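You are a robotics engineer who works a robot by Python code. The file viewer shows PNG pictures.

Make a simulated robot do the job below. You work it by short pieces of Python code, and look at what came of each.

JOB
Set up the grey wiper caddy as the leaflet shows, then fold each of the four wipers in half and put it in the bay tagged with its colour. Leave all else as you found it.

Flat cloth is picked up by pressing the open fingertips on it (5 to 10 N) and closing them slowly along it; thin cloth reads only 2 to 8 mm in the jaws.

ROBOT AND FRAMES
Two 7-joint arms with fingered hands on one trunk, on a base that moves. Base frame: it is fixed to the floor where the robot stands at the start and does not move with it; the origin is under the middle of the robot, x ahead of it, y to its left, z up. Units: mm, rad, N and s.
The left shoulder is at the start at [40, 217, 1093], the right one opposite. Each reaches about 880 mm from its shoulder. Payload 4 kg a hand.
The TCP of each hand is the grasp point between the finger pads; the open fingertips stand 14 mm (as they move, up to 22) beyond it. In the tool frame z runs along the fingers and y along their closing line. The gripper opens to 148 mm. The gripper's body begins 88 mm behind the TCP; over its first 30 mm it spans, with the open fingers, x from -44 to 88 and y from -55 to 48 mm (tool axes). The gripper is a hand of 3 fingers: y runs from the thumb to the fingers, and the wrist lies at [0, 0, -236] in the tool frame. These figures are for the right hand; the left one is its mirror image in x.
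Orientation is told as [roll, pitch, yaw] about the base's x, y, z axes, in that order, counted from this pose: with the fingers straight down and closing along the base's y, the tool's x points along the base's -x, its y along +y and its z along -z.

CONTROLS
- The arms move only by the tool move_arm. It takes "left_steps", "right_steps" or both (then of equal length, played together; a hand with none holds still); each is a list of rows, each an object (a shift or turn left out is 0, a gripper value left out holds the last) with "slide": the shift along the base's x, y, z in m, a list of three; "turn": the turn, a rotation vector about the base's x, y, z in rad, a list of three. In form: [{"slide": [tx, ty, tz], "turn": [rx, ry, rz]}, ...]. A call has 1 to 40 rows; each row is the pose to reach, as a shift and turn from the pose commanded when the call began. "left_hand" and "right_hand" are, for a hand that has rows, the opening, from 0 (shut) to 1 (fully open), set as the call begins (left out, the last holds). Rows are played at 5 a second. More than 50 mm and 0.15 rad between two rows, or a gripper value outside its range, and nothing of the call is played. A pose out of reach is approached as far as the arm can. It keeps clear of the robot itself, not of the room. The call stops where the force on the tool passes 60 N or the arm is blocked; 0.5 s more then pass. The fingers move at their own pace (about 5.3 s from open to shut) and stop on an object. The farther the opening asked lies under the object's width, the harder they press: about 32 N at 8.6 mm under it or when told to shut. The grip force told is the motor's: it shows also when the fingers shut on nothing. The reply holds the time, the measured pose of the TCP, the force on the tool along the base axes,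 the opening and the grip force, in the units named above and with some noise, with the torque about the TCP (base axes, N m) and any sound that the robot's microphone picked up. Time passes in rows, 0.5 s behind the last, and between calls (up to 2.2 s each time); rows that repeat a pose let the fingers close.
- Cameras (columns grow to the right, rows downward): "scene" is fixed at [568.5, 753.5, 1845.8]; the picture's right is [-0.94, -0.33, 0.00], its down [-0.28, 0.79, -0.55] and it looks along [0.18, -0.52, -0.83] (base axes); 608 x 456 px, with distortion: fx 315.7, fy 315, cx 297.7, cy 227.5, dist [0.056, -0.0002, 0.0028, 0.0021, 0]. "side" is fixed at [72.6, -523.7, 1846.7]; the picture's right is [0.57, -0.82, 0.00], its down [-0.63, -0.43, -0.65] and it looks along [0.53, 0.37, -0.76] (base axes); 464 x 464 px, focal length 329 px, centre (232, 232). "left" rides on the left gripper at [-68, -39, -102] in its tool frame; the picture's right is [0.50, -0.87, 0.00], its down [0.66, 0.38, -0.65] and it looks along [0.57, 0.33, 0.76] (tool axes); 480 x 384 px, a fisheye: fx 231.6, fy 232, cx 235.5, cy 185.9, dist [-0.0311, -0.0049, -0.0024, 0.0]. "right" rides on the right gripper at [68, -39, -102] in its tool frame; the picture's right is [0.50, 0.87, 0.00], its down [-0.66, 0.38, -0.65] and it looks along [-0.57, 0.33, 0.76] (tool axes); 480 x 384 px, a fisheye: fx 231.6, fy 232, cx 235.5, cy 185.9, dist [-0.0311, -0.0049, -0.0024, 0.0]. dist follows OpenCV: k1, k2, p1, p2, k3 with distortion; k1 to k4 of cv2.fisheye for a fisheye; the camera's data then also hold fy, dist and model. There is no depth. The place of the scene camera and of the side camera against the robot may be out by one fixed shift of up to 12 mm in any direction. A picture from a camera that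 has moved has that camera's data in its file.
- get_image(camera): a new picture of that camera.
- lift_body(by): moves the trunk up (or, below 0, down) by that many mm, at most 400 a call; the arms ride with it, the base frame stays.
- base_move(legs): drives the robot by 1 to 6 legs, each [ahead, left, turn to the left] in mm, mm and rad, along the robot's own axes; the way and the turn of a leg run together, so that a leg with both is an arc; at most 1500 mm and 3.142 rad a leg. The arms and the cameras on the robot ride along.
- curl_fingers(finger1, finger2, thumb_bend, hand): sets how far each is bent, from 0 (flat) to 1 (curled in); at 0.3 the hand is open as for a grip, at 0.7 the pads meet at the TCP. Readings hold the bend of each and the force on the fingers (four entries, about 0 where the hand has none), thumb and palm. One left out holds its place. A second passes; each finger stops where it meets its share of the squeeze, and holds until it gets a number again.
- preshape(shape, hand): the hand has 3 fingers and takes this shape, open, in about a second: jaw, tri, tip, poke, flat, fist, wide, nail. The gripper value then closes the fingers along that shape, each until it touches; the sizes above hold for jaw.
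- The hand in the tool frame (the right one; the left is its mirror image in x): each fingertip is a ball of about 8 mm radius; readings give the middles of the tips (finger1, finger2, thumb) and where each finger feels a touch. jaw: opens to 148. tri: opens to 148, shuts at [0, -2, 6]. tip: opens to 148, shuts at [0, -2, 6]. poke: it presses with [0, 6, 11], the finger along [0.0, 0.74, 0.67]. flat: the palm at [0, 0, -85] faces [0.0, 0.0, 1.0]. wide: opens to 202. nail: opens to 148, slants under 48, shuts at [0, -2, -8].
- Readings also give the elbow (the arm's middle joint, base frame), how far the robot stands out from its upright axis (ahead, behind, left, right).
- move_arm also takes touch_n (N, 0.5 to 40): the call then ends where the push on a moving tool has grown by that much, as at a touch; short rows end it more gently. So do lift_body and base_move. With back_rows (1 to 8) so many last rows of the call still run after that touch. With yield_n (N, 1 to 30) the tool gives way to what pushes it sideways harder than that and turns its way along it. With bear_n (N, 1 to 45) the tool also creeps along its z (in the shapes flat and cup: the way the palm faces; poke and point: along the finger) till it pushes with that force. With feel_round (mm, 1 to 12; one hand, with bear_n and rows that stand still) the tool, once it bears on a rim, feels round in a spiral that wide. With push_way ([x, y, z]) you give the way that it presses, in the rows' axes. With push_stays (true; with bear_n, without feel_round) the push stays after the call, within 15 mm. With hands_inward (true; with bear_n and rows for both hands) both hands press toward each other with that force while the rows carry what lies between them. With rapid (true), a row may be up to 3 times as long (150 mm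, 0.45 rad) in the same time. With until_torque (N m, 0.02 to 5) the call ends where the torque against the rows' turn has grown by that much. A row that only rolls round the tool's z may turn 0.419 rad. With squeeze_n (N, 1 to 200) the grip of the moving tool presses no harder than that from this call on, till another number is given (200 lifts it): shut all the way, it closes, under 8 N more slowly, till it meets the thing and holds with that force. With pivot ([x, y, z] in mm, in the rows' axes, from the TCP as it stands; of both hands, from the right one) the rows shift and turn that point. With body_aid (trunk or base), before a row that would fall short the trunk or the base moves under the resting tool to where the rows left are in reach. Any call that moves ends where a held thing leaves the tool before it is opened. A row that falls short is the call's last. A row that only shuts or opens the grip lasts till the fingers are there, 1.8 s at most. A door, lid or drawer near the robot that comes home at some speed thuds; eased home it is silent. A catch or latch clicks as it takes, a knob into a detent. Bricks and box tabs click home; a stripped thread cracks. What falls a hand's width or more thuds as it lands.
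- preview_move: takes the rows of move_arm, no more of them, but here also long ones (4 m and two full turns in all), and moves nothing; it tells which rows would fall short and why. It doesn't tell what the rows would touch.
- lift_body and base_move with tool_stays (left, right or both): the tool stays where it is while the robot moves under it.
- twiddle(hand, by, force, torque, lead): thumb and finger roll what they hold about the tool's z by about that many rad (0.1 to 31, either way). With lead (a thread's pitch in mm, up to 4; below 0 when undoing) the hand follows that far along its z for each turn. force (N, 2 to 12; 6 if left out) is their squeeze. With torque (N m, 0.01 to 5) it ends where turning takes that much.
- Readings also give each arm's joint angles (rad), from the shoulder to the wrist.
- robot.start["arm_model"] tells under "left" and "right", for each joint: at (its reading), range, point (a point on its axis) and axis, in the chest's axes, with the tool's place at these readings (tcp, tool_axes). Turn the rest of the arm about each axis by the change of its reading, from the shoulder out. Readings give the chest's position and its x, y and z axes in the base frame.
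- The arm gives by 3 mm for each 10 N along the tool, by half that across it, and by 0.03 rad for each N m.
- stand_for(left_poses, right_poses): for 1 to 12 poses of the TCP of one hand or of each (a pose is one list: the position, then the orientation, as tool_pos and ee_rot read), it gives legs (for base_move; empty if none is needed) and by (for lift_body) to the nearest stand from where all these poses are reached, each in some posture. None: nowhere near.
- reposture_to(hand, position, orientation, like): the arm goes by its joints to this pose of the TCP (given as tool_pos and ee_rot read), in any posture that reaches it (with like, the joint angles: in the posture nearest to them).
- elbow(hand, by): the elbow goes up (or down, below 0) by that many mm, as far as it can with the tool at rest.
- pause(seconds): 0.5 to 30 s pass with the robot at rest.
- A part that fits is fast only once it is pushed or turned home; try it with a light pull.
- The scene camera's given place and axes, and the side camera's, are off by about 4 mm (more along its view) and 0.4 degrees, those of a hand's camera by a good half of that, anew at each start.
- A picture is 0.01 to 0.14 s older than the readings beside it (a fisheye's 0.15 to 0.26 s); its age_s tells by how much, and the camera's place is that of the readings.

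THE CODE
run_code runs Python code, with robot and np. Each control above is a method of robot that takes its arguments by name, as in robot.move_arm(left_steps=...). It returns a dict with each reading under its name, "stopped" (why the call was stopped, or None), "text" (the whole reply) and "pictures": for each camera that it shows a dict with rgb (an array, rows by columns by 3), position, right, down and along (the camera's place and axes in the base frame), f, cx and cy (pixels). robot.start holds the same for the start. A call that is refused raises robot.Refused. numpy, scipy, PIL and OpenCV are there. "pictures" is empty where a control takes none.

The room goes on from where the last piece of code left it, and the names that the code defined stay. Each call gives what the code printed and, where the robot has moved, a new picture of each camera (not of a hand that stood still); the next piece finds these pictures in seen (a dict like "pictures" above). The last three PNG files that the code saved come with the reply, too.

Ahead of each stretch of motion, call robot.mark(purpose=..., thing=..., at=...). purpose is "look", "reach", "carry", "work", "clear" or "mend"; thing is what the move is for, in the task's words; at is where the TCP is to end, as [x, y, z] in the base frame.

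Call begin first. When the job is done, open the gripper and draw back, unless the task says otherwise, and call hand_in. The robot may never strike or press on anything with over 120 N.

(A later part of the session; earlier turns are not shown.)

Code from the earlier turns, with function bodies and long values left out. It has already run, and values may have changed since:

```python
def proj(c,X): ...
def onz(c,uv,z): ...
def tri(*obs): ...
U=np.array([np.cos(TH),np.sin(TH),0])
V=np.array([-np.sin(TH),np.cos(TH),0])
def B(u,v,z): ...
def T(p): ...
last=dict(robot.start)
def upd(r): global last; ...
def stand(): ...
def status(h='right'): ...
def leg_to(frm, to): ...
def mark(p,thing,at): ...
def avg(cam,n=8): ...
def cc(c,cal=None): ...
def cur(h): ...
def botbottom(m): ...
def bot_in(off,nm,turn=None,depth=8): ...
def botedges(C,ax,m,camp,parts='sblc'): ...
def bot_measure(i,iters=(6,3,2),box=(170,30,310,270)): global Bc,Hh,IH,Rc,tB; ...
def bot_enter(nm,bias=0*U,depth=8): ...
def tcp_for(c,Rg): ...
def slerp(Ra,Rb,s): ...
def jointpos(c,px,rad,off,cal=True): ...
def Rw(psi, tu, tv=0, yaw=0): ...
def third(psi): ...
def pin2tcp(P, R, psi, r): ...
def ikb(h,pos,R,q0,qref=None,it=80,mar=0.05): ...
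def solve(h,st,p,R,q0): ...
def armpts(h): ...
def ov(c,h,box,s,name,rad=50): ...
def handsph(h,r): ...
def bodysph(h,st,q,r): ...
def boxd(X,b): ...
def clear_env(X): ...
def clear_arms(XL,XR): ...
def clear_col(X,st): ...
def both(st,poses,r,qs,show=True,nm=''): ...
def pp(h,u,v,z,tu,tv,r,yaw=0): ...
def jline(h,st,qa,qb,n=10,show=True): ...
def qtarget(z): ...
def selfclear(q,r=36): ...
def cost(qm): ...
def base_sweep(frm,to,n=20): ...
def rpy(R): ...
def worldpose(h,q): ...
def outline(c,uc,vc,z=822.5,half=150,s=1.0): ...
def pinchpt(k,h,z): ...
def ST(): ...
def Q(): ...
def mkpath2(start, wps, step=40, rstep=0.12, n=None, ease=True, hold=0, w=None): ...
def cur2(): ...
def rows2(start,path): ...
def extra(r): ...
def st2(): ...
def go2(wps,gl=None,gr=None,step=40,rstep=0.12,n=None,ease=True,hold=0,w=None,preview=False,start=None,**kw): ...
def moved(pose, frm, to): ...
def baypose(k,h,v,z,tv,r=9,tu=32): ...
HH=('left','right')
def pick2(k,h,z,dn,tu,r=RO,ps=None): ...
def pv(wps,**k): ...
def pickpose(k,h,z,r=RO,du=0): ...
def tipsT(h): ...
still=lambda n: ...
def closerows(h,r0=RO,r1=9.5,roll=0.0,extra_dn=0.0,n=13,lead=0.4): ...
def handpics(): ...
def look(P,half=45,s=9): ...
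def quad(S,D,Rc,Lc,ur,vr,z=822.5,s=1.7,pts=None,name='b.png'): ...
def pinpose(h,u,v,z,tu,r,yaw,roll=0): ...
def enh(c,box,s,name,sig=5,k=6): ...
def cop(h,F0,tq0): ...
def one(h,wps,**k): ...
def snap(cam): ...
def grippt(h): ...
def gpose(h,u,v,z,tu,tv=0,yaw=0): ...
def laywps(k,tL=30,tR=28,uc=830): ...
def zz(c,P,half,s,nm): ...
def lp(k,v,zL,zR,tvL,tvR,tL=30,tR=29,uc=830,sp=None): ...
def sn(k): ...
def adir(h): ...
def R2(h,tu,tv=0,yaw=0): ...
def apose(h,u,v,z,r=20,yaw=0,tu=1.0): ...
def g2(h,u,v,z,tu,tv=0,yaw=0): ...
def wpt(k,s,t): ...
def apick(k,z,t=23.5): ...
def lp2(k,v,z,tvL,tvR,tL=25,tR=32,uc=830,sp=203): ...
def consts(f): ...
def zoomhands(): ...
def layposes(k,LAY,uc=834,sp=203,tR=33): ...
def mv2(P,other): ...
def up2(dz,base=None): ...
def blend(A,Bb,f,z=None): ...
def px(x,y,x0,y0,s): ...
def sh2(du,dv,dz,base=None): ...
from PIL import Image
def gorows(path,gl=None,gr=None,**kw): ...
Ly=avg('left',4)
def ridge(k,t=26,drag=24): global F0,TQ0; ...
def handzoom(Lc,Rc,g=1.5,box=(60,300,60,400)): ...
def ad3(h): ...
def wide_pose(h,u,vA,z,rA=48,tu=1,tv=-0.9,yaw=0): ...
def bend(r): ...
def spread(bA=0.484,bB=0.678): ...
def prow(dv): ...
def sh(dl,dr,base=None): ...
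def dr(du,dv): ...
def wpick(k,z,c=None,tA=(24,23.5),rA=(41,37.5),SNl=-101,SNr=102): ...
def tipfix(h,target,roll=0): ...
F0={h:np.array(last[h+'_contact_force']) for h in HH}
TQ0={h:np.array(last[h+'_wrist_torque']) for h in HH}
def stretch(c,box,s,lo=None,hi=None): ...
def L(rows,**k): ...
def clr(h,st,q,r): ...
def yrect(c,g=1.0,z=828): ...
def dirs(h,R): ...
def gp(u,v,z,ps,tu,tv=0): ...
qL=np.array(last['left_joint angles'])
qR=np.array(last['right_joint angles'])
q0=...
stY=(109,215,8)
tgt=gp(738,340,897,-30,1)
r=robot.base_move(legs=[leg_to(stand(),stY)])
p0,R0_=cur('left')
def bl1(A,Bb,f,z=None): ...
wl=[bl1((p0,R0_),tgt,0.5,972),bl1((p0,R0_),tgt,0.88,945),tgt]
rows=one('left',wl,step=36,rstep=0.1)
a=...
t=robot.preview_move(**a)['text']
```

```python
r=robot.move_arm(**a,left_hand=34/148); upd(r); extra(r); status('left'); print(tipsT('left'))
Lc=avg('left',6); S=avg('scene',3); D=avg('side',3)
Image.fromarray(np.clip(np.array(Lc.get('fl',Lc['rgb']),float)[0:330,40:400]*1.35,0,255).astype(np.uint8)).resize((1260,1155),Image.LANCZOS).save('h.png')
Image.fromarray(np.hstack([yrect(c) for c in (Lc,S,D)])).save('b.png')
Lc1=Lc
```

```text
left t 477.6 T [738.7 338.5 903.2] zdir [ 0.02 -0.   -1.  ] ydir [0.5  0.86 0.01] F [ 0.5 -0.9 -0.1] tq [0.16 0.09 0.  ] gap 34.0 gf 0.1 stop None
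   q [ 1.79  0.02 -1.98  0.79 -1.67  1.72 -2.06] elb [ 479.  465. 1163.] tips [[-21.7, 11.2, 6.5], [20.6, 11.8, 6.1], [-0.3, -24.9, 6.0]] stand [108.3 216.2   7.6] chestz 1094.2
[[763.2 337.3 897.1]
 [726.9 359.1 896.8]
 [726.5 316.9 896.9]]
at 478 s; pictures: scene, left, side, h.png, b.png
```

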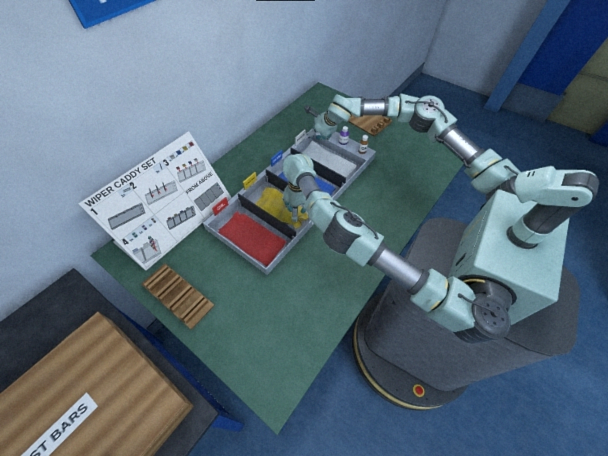

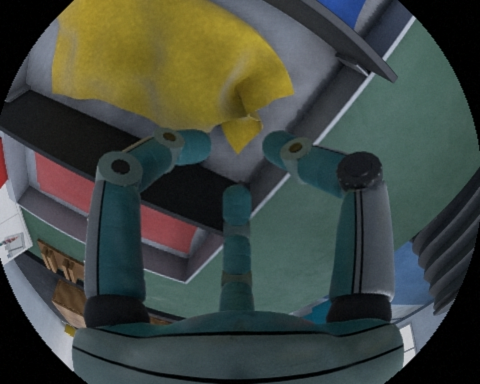

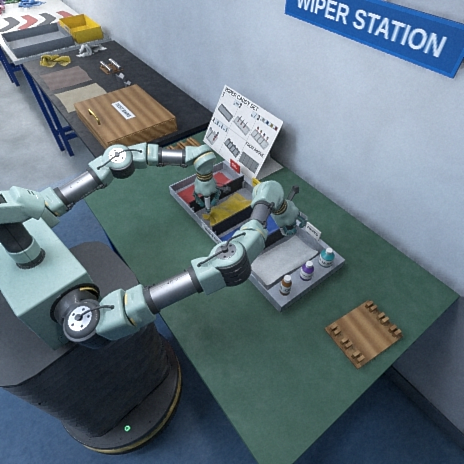

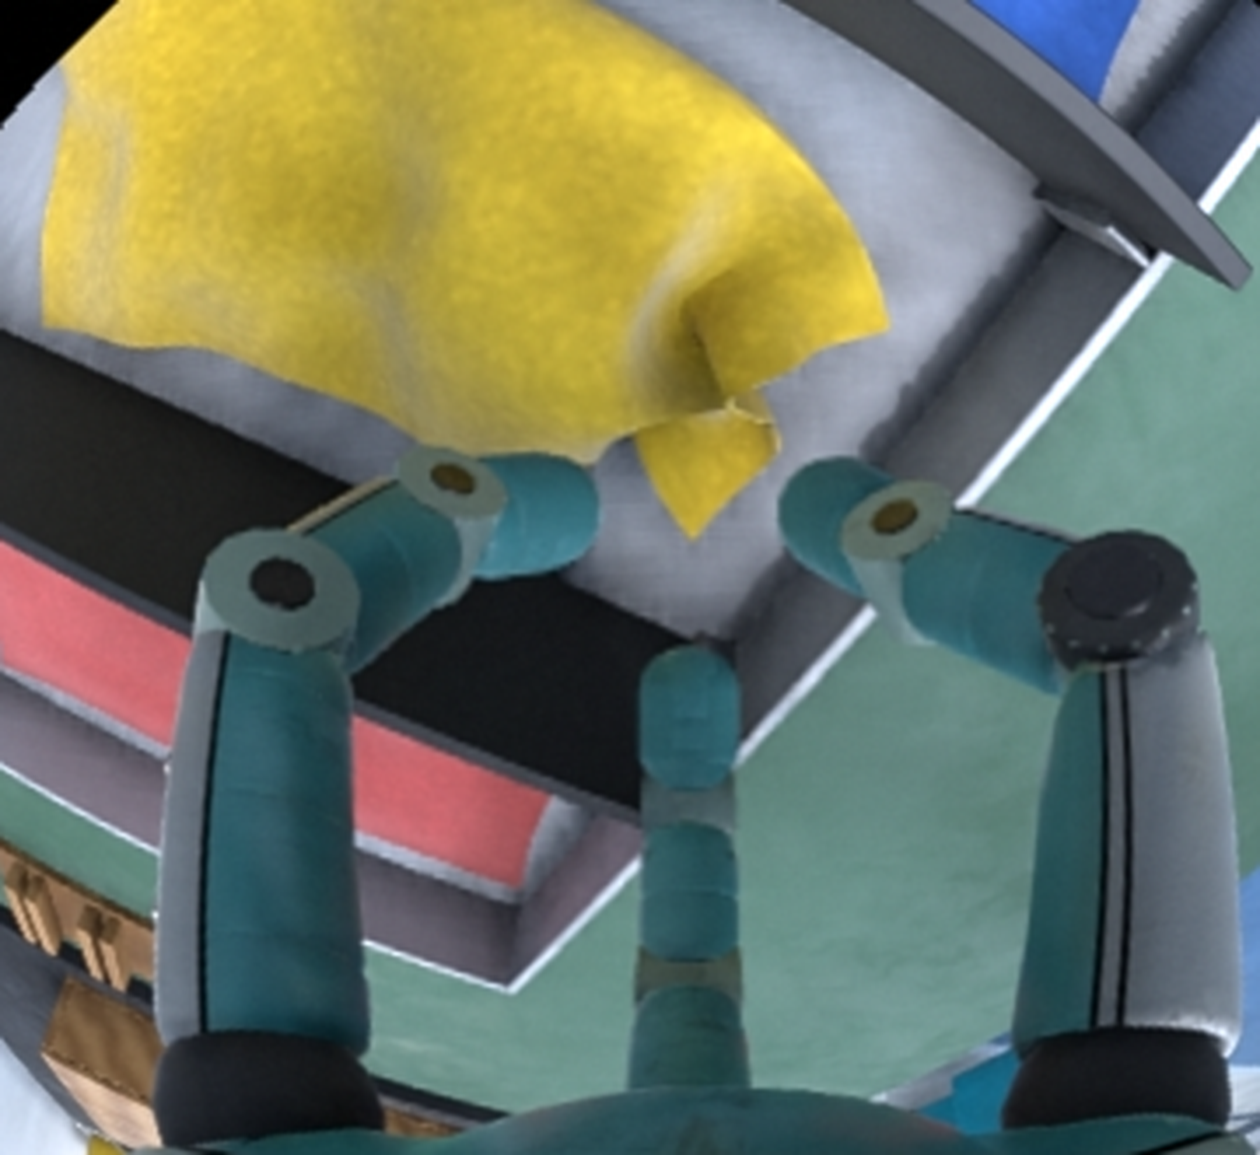

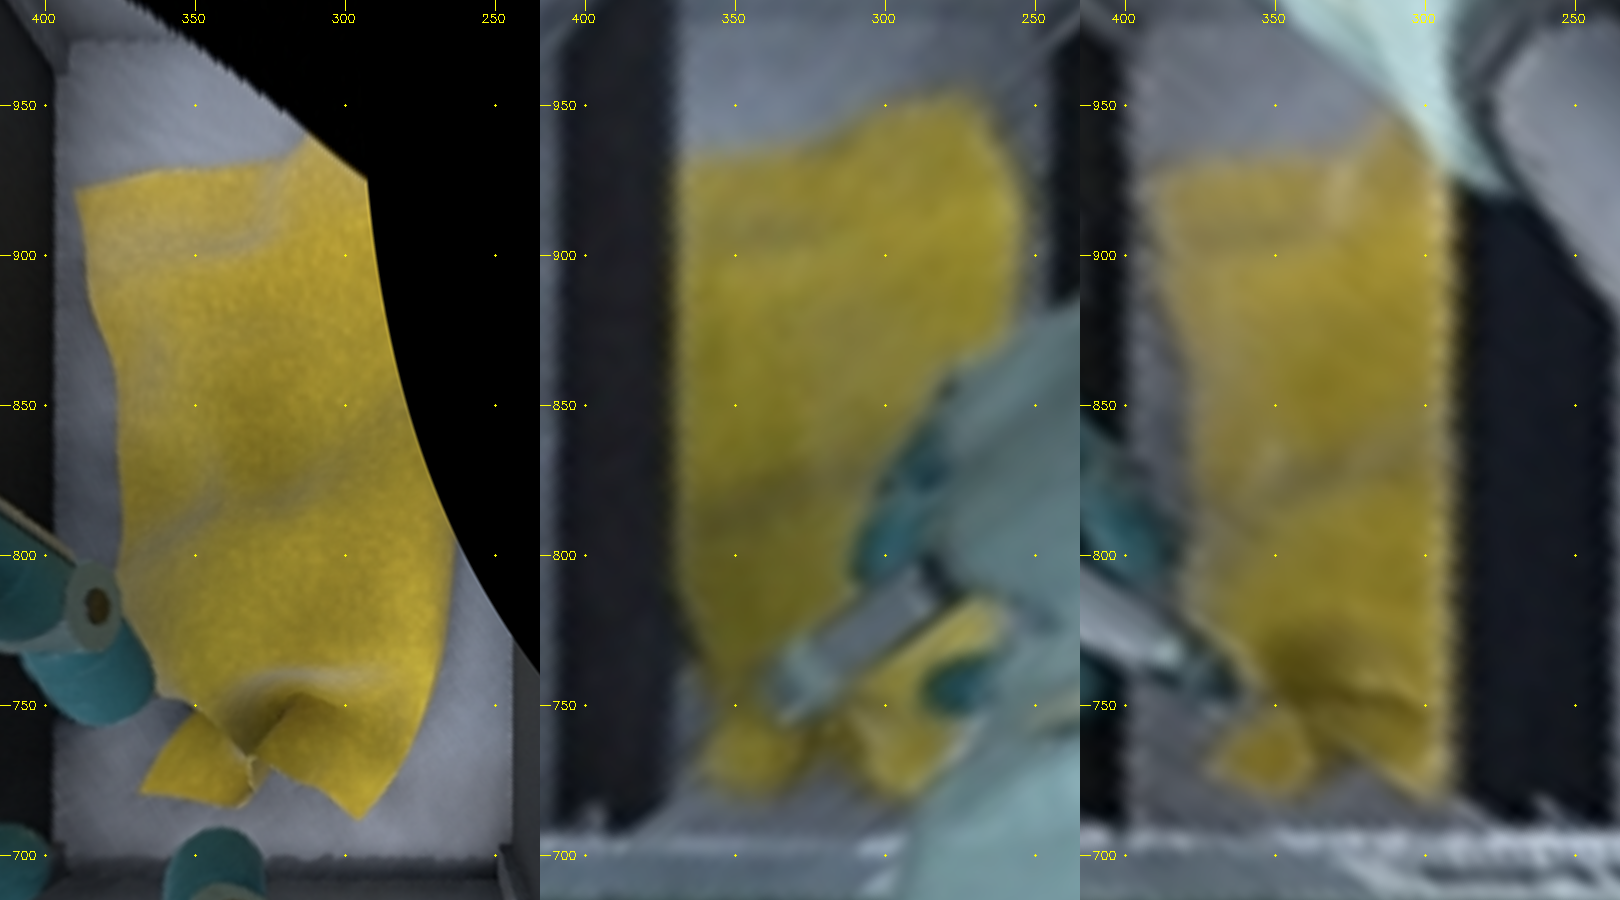

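```python
from PIL import ImageDraw
def pz(x,y): return (40+(x+0.5)/3.5-0.5,(y+0.5)/3.5-0.5)
feat={'C1':(733,406),'C4':(693,540),'foldend':(888,328),'C2':(45,326),'hem1':(625,436),'notch':(690,300),'bcurl':(778,445)}
def show(c,box,s,g=1.4):
    y0,y1,x0,x1=box
    im=Image.fromarray(np.clip(np.array(c.get('fl',c['rgb']),float)[y0:y1,x0:x1]*g,0,255).astype(np.uint8)).resize((int((x1-x0)*s),int((y1-y0)*s)),Image.LANCZOS)
    dr=ImageDraw.Draw(im)
    for (k,p),col in zip(feat.items(),['red','blue','green','magenta','cyan','white','black']):
        for z in range(825,866,5):
            X=onz(Lc1,pz(*p),z); q=np.ravel(proj(c,X))
            x=(q[0]-x0+0.5)*s; y=(q[1]-y0+0.5)*s
            dr.ellipse([x-2,y-2,x+2,y+2],fill=col)
            if z in (825,845,865): dr.text((x+4,y-4),str(z-800),fill=col)
    return im
A_=show(Ly,(0,75,215,305),12); A_.save('h.png')
A2_=Image.fromarray(np.clip(np.array(Lc1['fl'],float)[60:170,200:310]*1.5,0,255).astype(np.uint8)).resize((990,990),Image.BICUBIC); A2_.save('b.png')
```

```text
at 478 s; pictures: h.png, b.png
```

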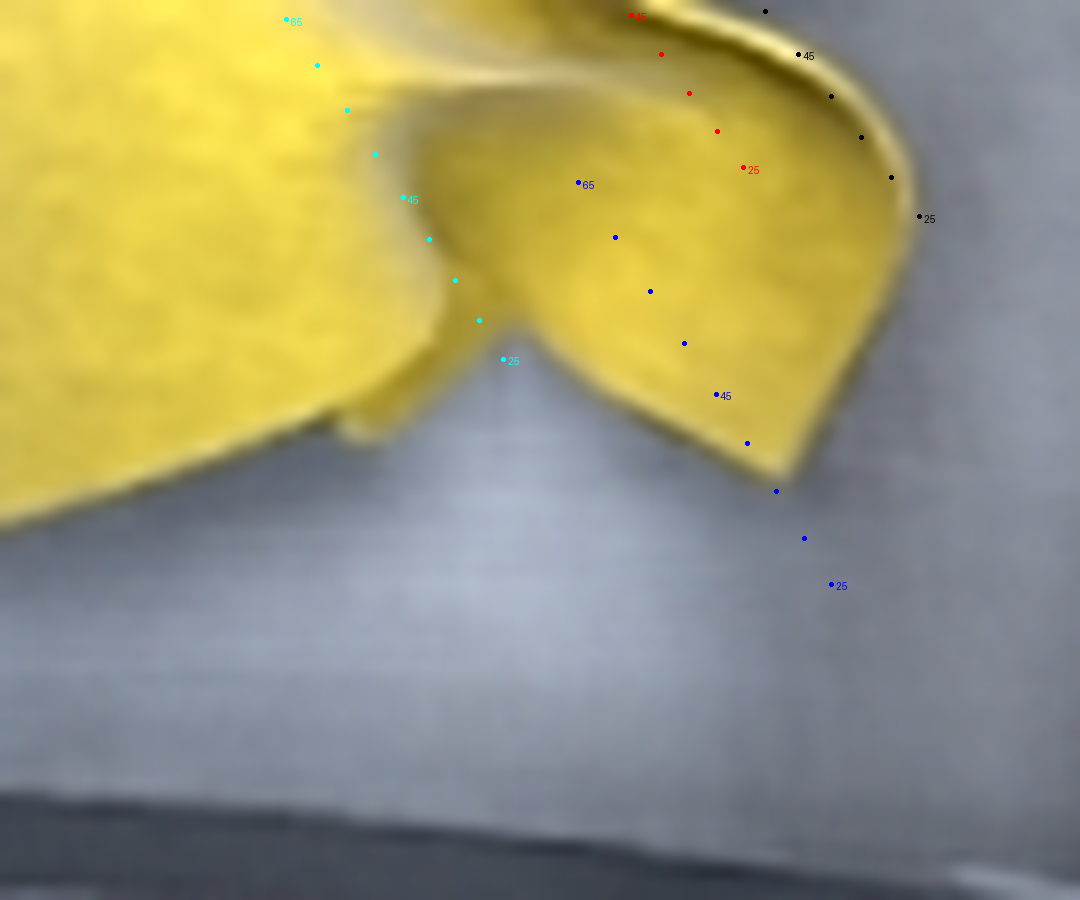

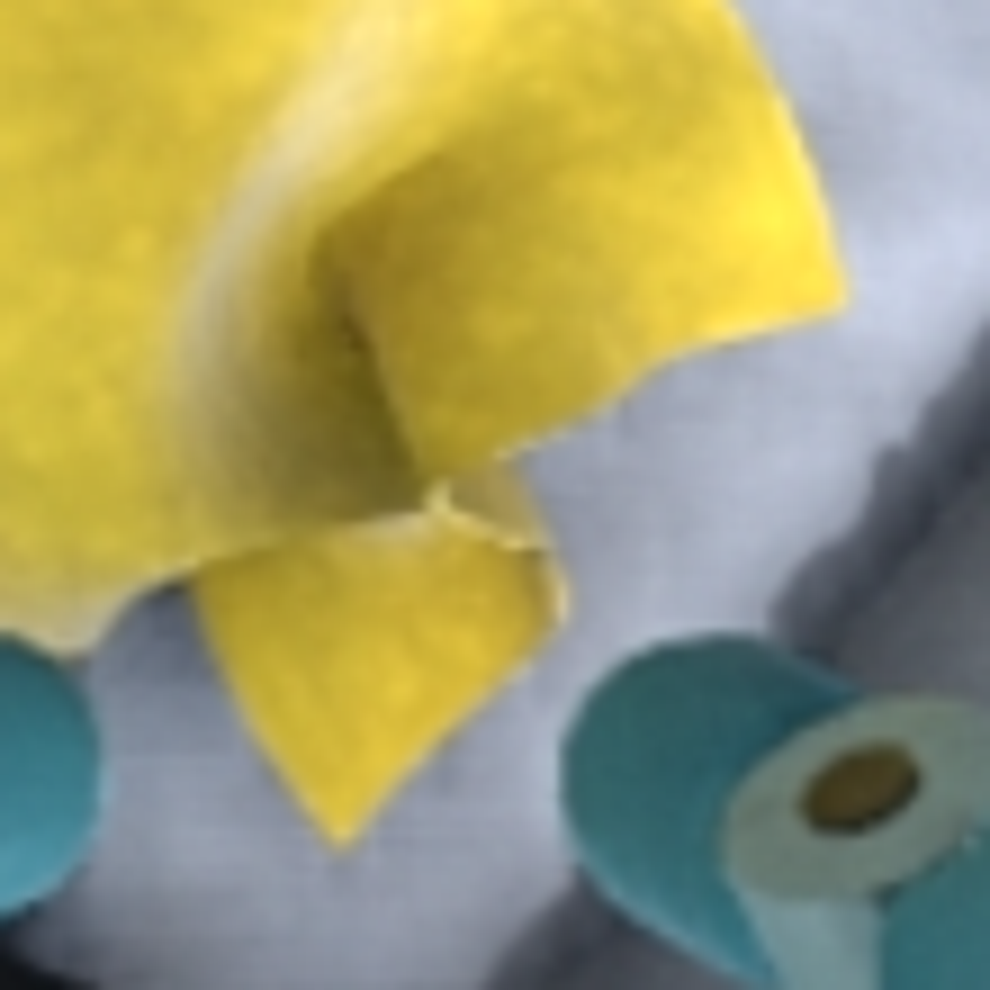

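```python
tgt=gp(733.5,337,837.5,-30,0)
q,e,sw,P=solve('left',ST(),*tgt,np.array(last['left_joint angles'])); print(e,sw,clr('left',ST(),q,25))
mark('mend','yellow wiper (pinch its near top corner)',tgt[0])
F0['left']=np.array(last['left_contact_force']); TQ0['left']=np.array(last['left_wrist_torque'])
a=one('left',[tgt],step=12)
r=robot.move_arm(**a,touch_n=5); upd(r); extra(r); status('left'); print(tipsT('left'))
Lc=avg('left',4)
Image.fromarray(np.clip(np.array(Lc['fl'],float)[40:270,110:370]*1.5,0,255).astype(np.uint8)).resize((1170,1035),Image.LANCZOS).save('h.png')
```

```text
0.004894800270538343 627.4224037967356 {'front': 9.3, 'div1': 35.4, 'ribF1': 36.1, 'div2': 8.4, 'ribF2': 13.4}
left t 481.1 T [733.8 336.8 843.6] zdir [-0. -0. -1.] ydir [ 0.5   0.87 -0.  ] F [ 0.9 -0.9  2. ] tq [0.17 0.05 0.02] gap 33.7 gf 0.1 stop None
   q [ 1.69  0.02 -1.99  0.8  -1.68  1.63 -2.  ] elb [ 483.  465. 1127.] tips [[-21.3, 12.7, 6.1], [20.6, 11.8, 6.1], [-0.3, -24.9, 6.0]] stand [108.3 216.2   7.6] chestz 1094.2
[[758.6 337.2 837.4]
 [721.8 357.3 837.5]
 [721.7 315.  837.6]]
at 481 s; pictures: scene, left, side, h.png
```

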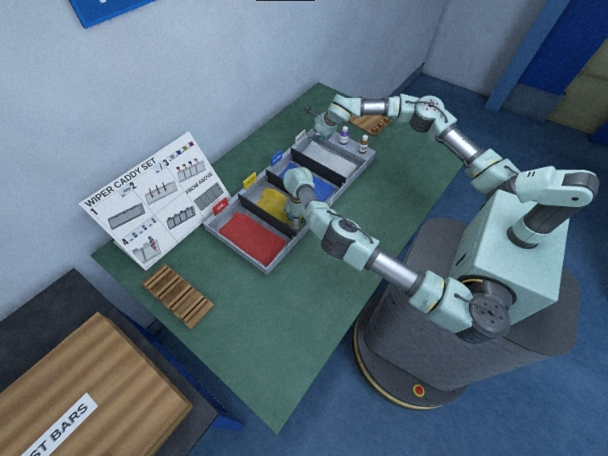

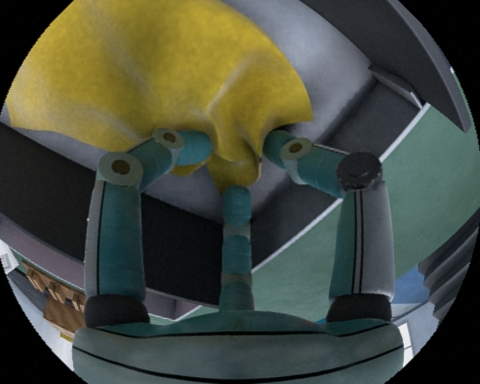

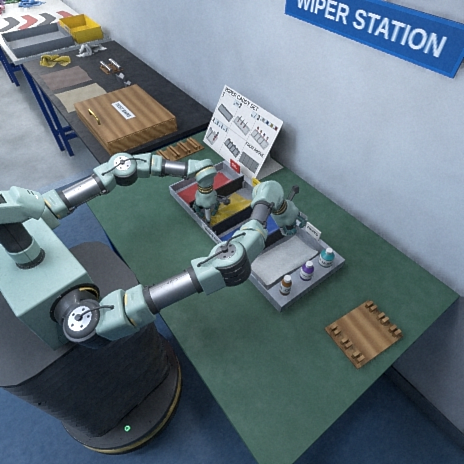

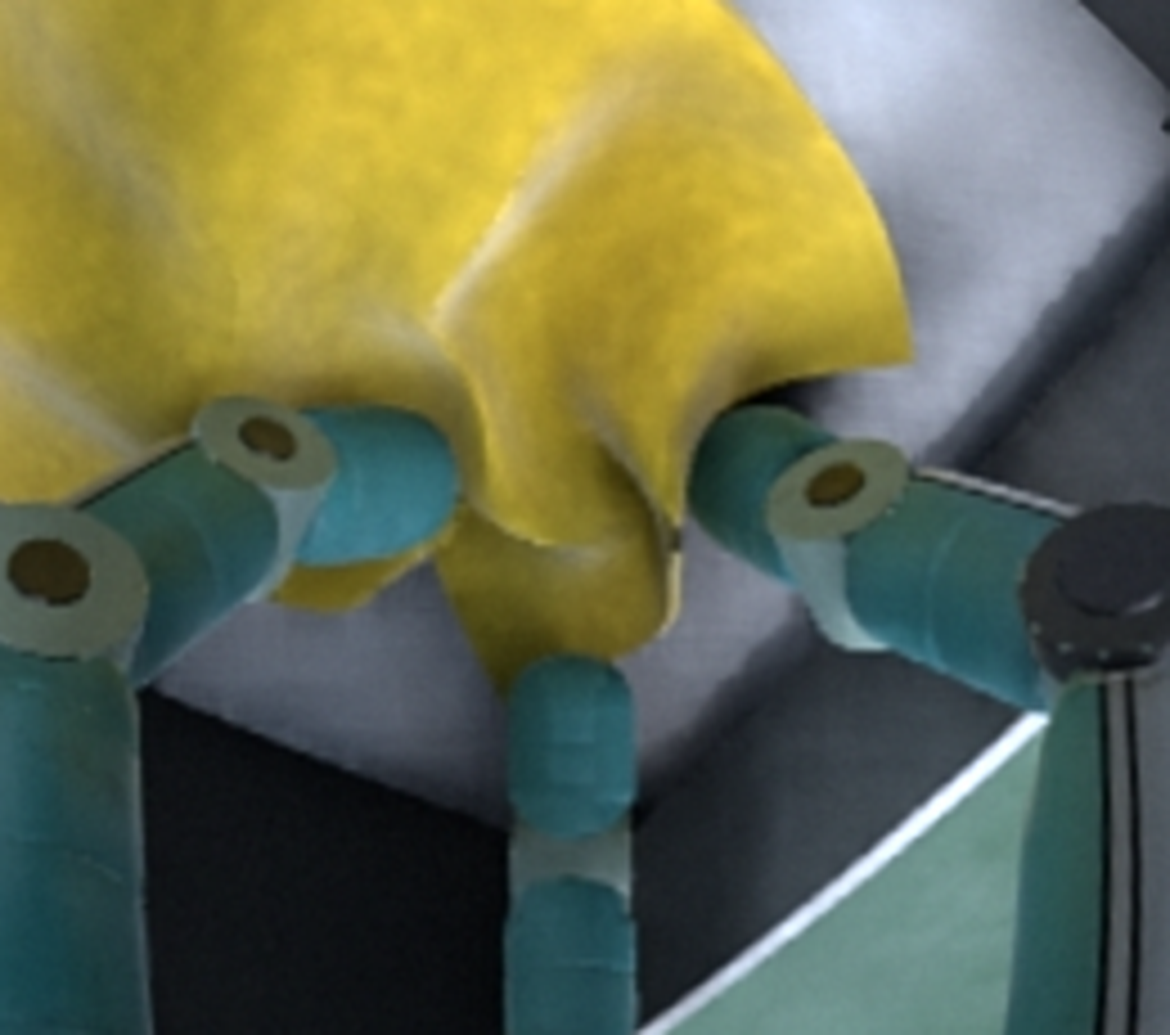

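```python
r=robot.curl_fingers(finger1=0.708,finger2=0.708,thumb_bend=0.722,hand='left'); upd(r)
print(tipsT('left'),last['left_bend'],last['left_fingertips'],last['left_finger forces'])
Lc=snap('left')
Image.fromarray(np.clip(np.array(Lc['rgb'],float)[40:270,110:370]*1.5,0,255).astype(np.uint8)).resize((1040,920),Image.LANCZOS).save('b.png')
mark('mend','yellow wiper (lift its near top corner)',cur('left')[0]+np.array([0,0,55]))
L([(0,0,3),(0,0,9),(0,1,19),(-2,3,31),(-6,5,43),(-12,7,52),(-16,8,56)])
print(tipsT('left'),last['left_bend'])
```

```text
[[750.5 337.3 835.5]
 [728.2 348.7 837.6]
 [730.6 331.5 840.5]] [0.65, 0.66, 0.7] [[-13.8, 7.6, 10.0], [11.2, 6.4, 7.8], [0.6, -7.3, 4.9]] [0.1, 0.0, 0.1, 0.0, 0.1, 0.1]
[[728.9 345.7 890.9]
 [711.2 355.5 891.3]
 [712.8 339.4 893.7]] [0.68, 0.67, 0.7]
at 484 s; pictures: scene, left, side, b.png
```

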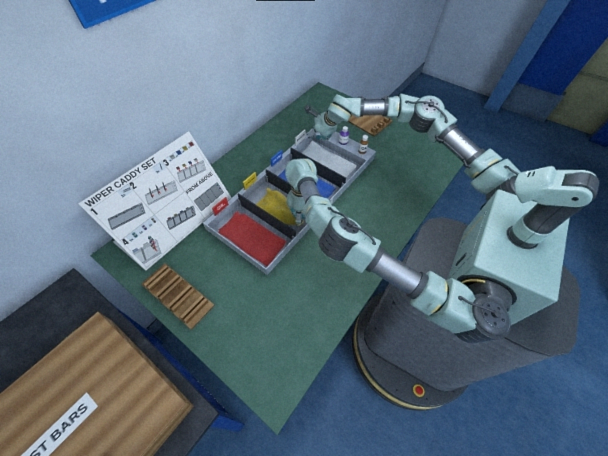

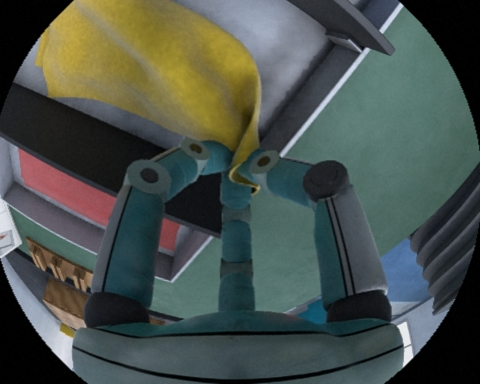

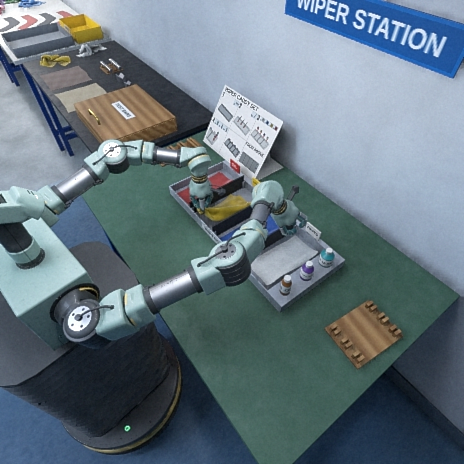

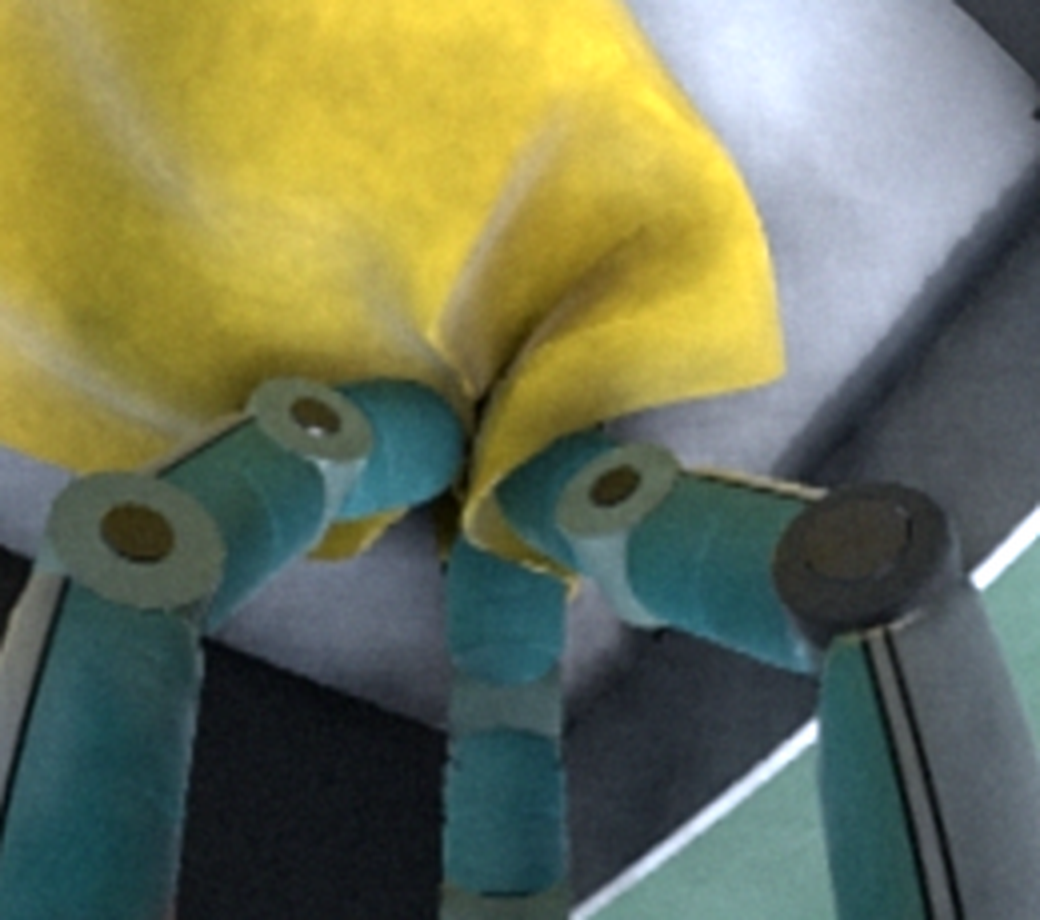

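```python
Lc=avg('left',3); D=avg('side',3); S=avg('scene',2)
Image.fromarray(np.clip(np.array(Lc['fl'],float)[0:230,20:330]*1.5,0,255).astype(np.uint8)).resize((1395,1035),Image.LANCZOS).save('h.png')
a=np.clip(np.array(D['fl'],float)[175:240,185:265]*1.3,0,255).astype(np.uint8); b=np.clip(np.array(S['fl'],float)[175:240,245:325]*1.3,0,255).astype(np.uint8)
Image.fromarray(np.hstack([a,b])).resize((1600,650),Image.LANCZOS).save('b.png')
```

```text
at 484 s; pictures: h.png, b.png
```

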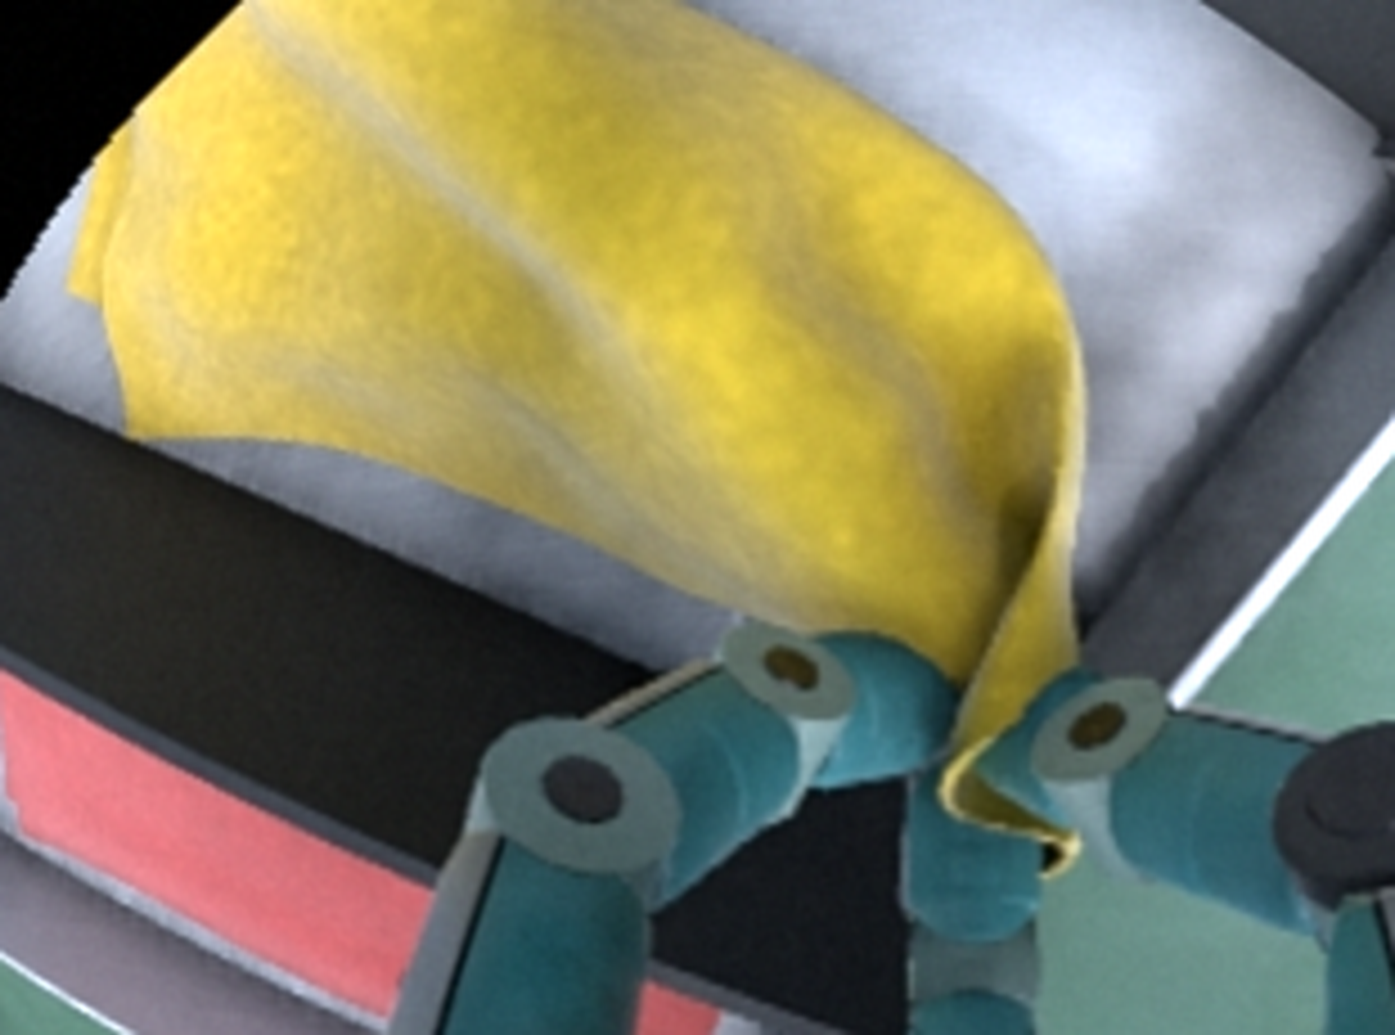

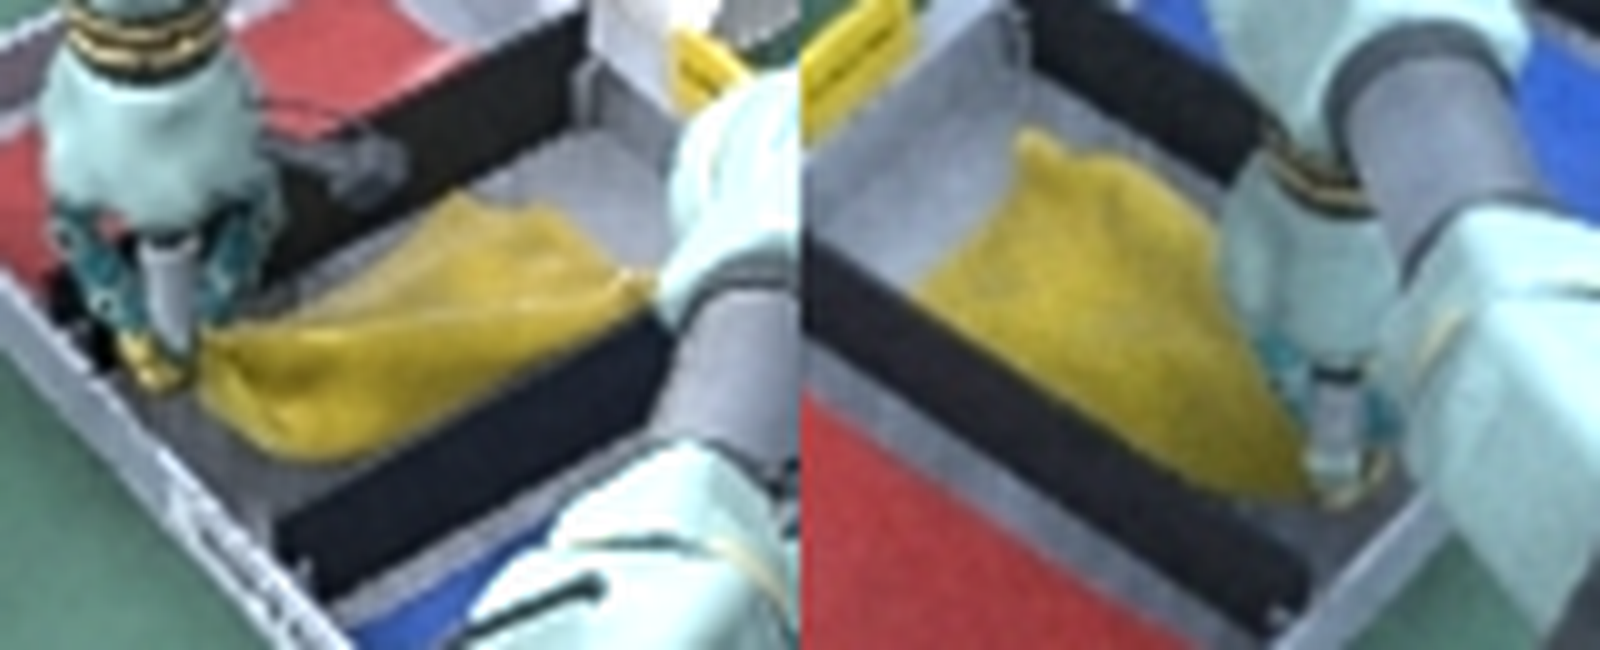

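```python
def pz2(x,y): return (20+(x+0.5)/4.5-0.5,(y+0.5)/4.5-0.5)
for nm,p in (('C2',(130,437)),('C3',(70,290)),('hem mid',(330,445))):
    print(nm,[T(onz(Lc,pz2(*p),z)).round(0) for z in (826,835,845)])
print('C2 tri',T(tri((Lc,pz2(130,437)),(D,(185+457/10-0.5,175+190/10-0.5)))) if True else '')
Image.fromarray(np.hstack([yrect(c) for c in (Lc,S,D)])).save('b.png')
st2_=(103,365,23,1094.)
q0={h:np.array(last[h+'_joint angles']) for h in HH}
for ps in (180,150,120):
    q0=both(st2_,{'left':gp(660,335,888,-30,14,-16),'right':gp(838,352,832,ps,4,2)},14,q0,show=(ps!=150),nm=str(ps))
```

```text
C2 [array([897., 400., 826.]), array([890., 394., 835.]), array([881., 387., 845.])]
C3 [array([926., 371., 826.]), array([917., 366., 835.]), array([907., 360., 845.])]
hem mid [array([840., 383., 826.]), array([836., 377., 835.]), array([831., 371., 845.])]
Traceback (most recent call last):
  File "code231", line 4, in <module>
    print('C2 tri',T(tri((Lc,pz2(130,437)),(D,(185+457/10-0.5,175+190/10-0.5)))) if True else '')
                   ~^^^^^^^^^^^^^^^^^^^^^^^^^^^^^^^^^^^^^^^^^^^^^^^^^^^^^^^^^^^^
  File "code4", line 14, in T
    def T(p): p=np.array(p,float); return np.array([p@U,p@V,p[2]])
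                ~~~~~~~~^^^^^^^^^
ValueError: setting an array element with a sequence. The requested array has an inhomogeneous shape after 1 dimensions. The detected shape was (2,) + inhomogeneous part.
at 484 s; pictures: none, as the robot has not moved
```

```python
o=tri((Lc,pz2(130,437)),(D,(185+457/10-0.5,175+190/10-0.5))); print('C2 tri',T(o[0]),o[1])
Image.fromarray(np.hstack([yrect(c) for c in (Lc,S,D)])).save('b.png')
st2_=(103,365,23,1094.)
q0={h:np.array(last[h+'_joint angles']) for h in HH}
for ps in (180,150,120):
    q0=both(st2_,{'left':gp(660,335,888,-30,14,-16),'right':gp(838,352,832,ps,4,2)},14,q0,show=(ps!=150),nm=str(ps))
```

```text
C2 tri [863.18 370.82 868.  ] [array([-0.4,  0.3]), array([-0. ,  0.1])]
   180 left e 0 sw 580 [ 1.71 -0.25 -1.74  1.11 -1.76  1.28 -1.47] elb [ 413.  605. 1139.] ('front', np.float64(20.0)) col 221.7
   180 right e 0 sw 624 [ 1.62  0.44 -1.87  0.72 -1.83  1.61 -1.38] elb [ 586.  197. 1106.] ('div2', np.float64(-5.9)) col 300.4
     arms (np.float64(38.4), 34, 37)
   120 left e 0 sw 580 [ 1.71 -0.25 -1.74  1.11 -1.76  1.28 -1.47] elb [ 413.  605. 1139.] ('front', np.float64(20.0)) col 221.7
   120 right e 0 sw 624 [ 1.61  0.44 -1.82  0.72 -1.88  1.64 -0.34] elb [ 586.  196. 1102.] ('div2', np.float64(17.7)) col 299.5
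     arms (np.float64(36.6), 34, 37)
at 484 s; pictures: b.png
```

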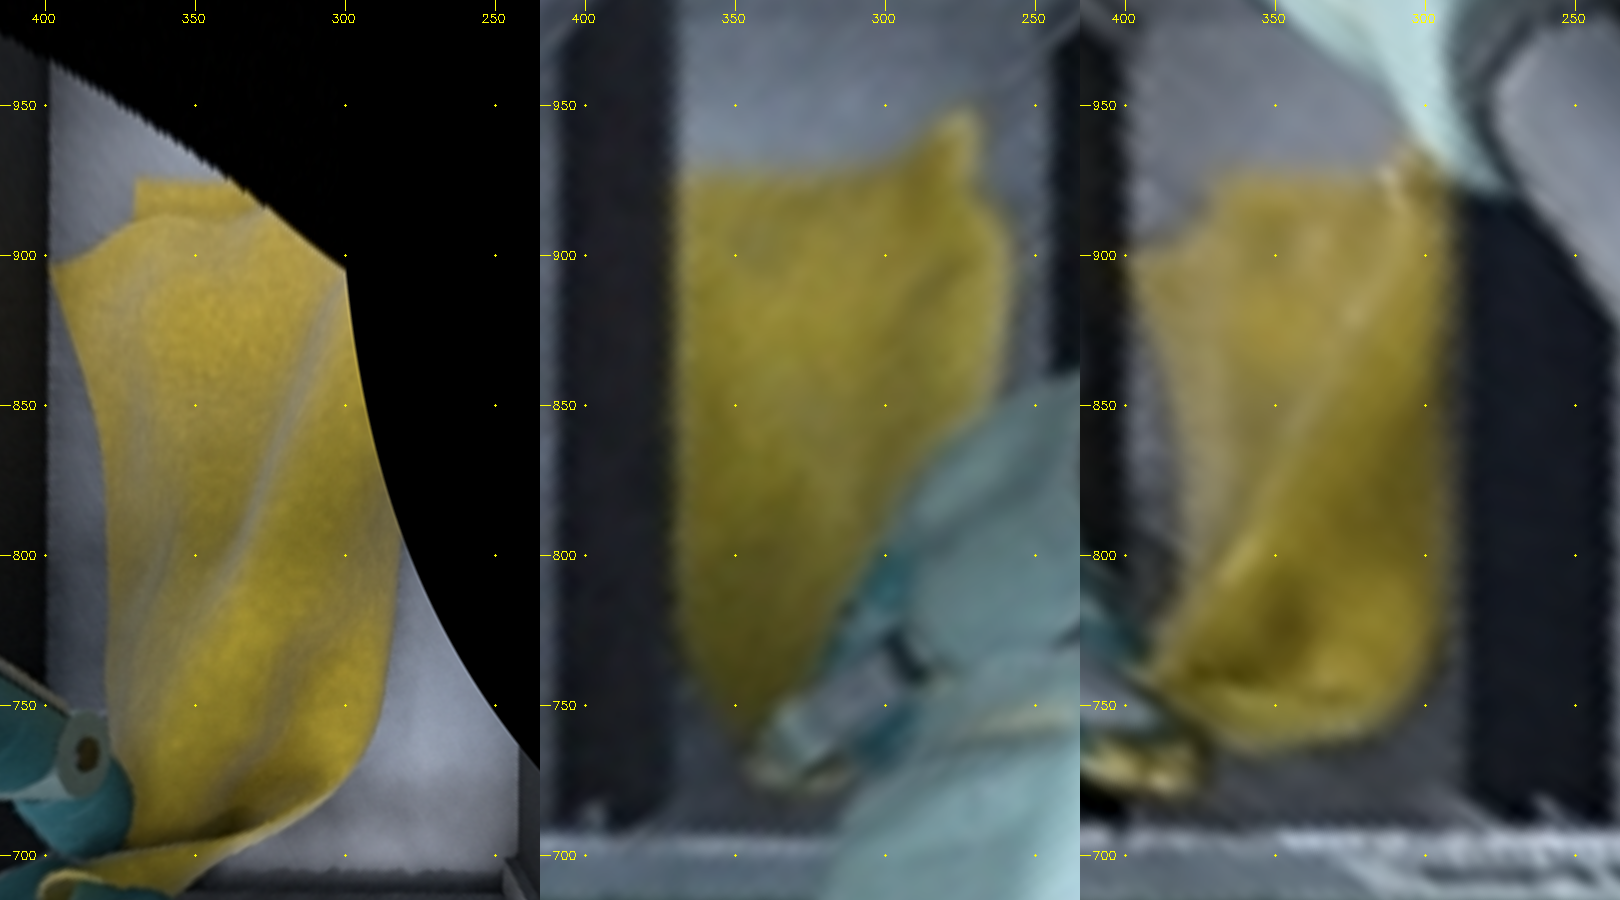

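```python
wl=[gp(700,342,965,-30,3),gp(655,338,1060,-30,10),gp(600,325,1135,-30,17),gp(555,300,1165,-30,20)]
a=one('left',wl,step=28,rstep=0.1)
t=robot.preview_move(**a)['text']; print(t[:200],len(a['left_steps']))
if t.startswith('every row'):
    mark('mend','yellow wiper (lift it out to hang open)',wl[-1][0])
    r=robot.move_arm(**a); upd(r); extra(r); status('left'); print(tipsT('left'),last['left_bend'])
```

```text
every row is in reach
left fingertips at the last pose, as now bent (base frame): [[633.0, 108.0, 1167.0], [621.0, 122.0, 1160.0], [617.0, 106.0, 1164.0]] 14
left t 488.0 T [ 553.   299.2 1171.4] zdir [ 0.34  0.   -0.94] ydir [0.47 0.86 0.18] F [ 0.  -0.4 -0.9] tq [ 0.08 -0.03 -0.03] gap 0.7 gf 0.1 stop None
   q [ 2.42  0.3  -1.72  1.69 -1.65  1.79 -1.45] elb [ 346.  550. 1360.] tips [[-9.3, 6.7, 7.4], [10.0, 5.9, 7.3], [0.6, -7.3, 4.9]] stand [108.3 216.2   7.6] chestz 1094.2
[[ 566.4  300.6 1168.6]
 [ 550.3  309.6 1162.8]
 [ 550.9  293.5 1165.5]] [0.68, 0.67, 0.7]
at 489 s; pictures: scene, left, side
```

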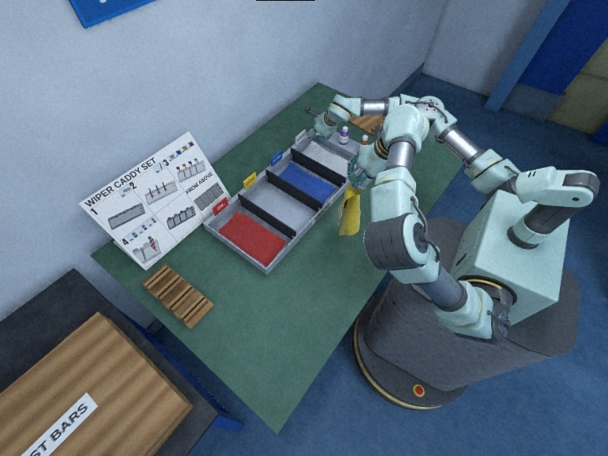

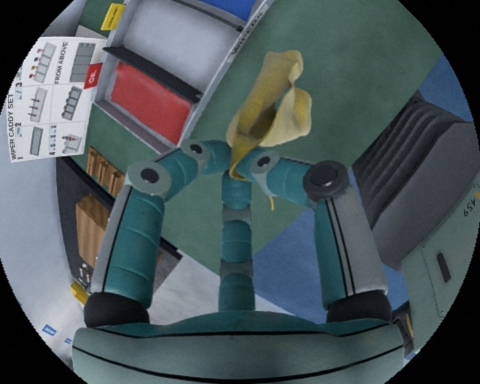

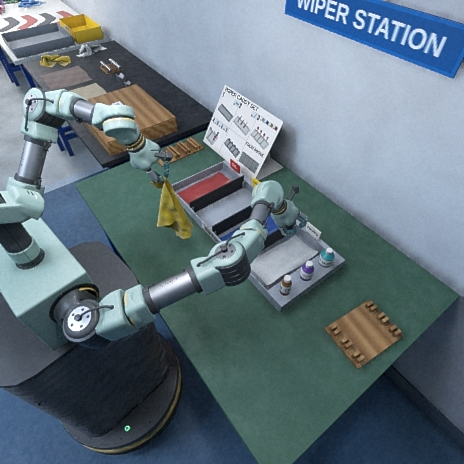

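```python
Lc=avg('left',2); D=avg('side',3); S=avg('scene',2)
def crp(c,box,s,g=1.3):
    y0,y1,x0,x1=box
    return np.array(Image.fromarray(np.clip(np.array(c.get('fl',c['rgb']),float)[y0:y1,x0:x1]*g,0,255).astype(np.uint8)).resize((int((x1-x0)*s),int((y1-y0)*s)),Image.LANCZOS))
a=crp(D,(165,245,145,205),11); b=crp(S,(170,250,320,380),11); c=crp(Lc,(40,216,200,330),5,1.5)
Image.fromarray(np.hstack([a,b,c])).save('h.png')
for nm,c_ in (('side',D),('scene',S),('left',Lc)): print(nm,T(cc(c_)['position']) if isinstance(cc(c_),dict) else None)
print(last['clock'])
```

```text
side [ 243.67 -469.95 1843.5 ]
scene [ 317.19  895.01 1843.54]
left [ 555.15  231.68 1279.4 ]
488.0
at 492 s; pictures: h.png
```

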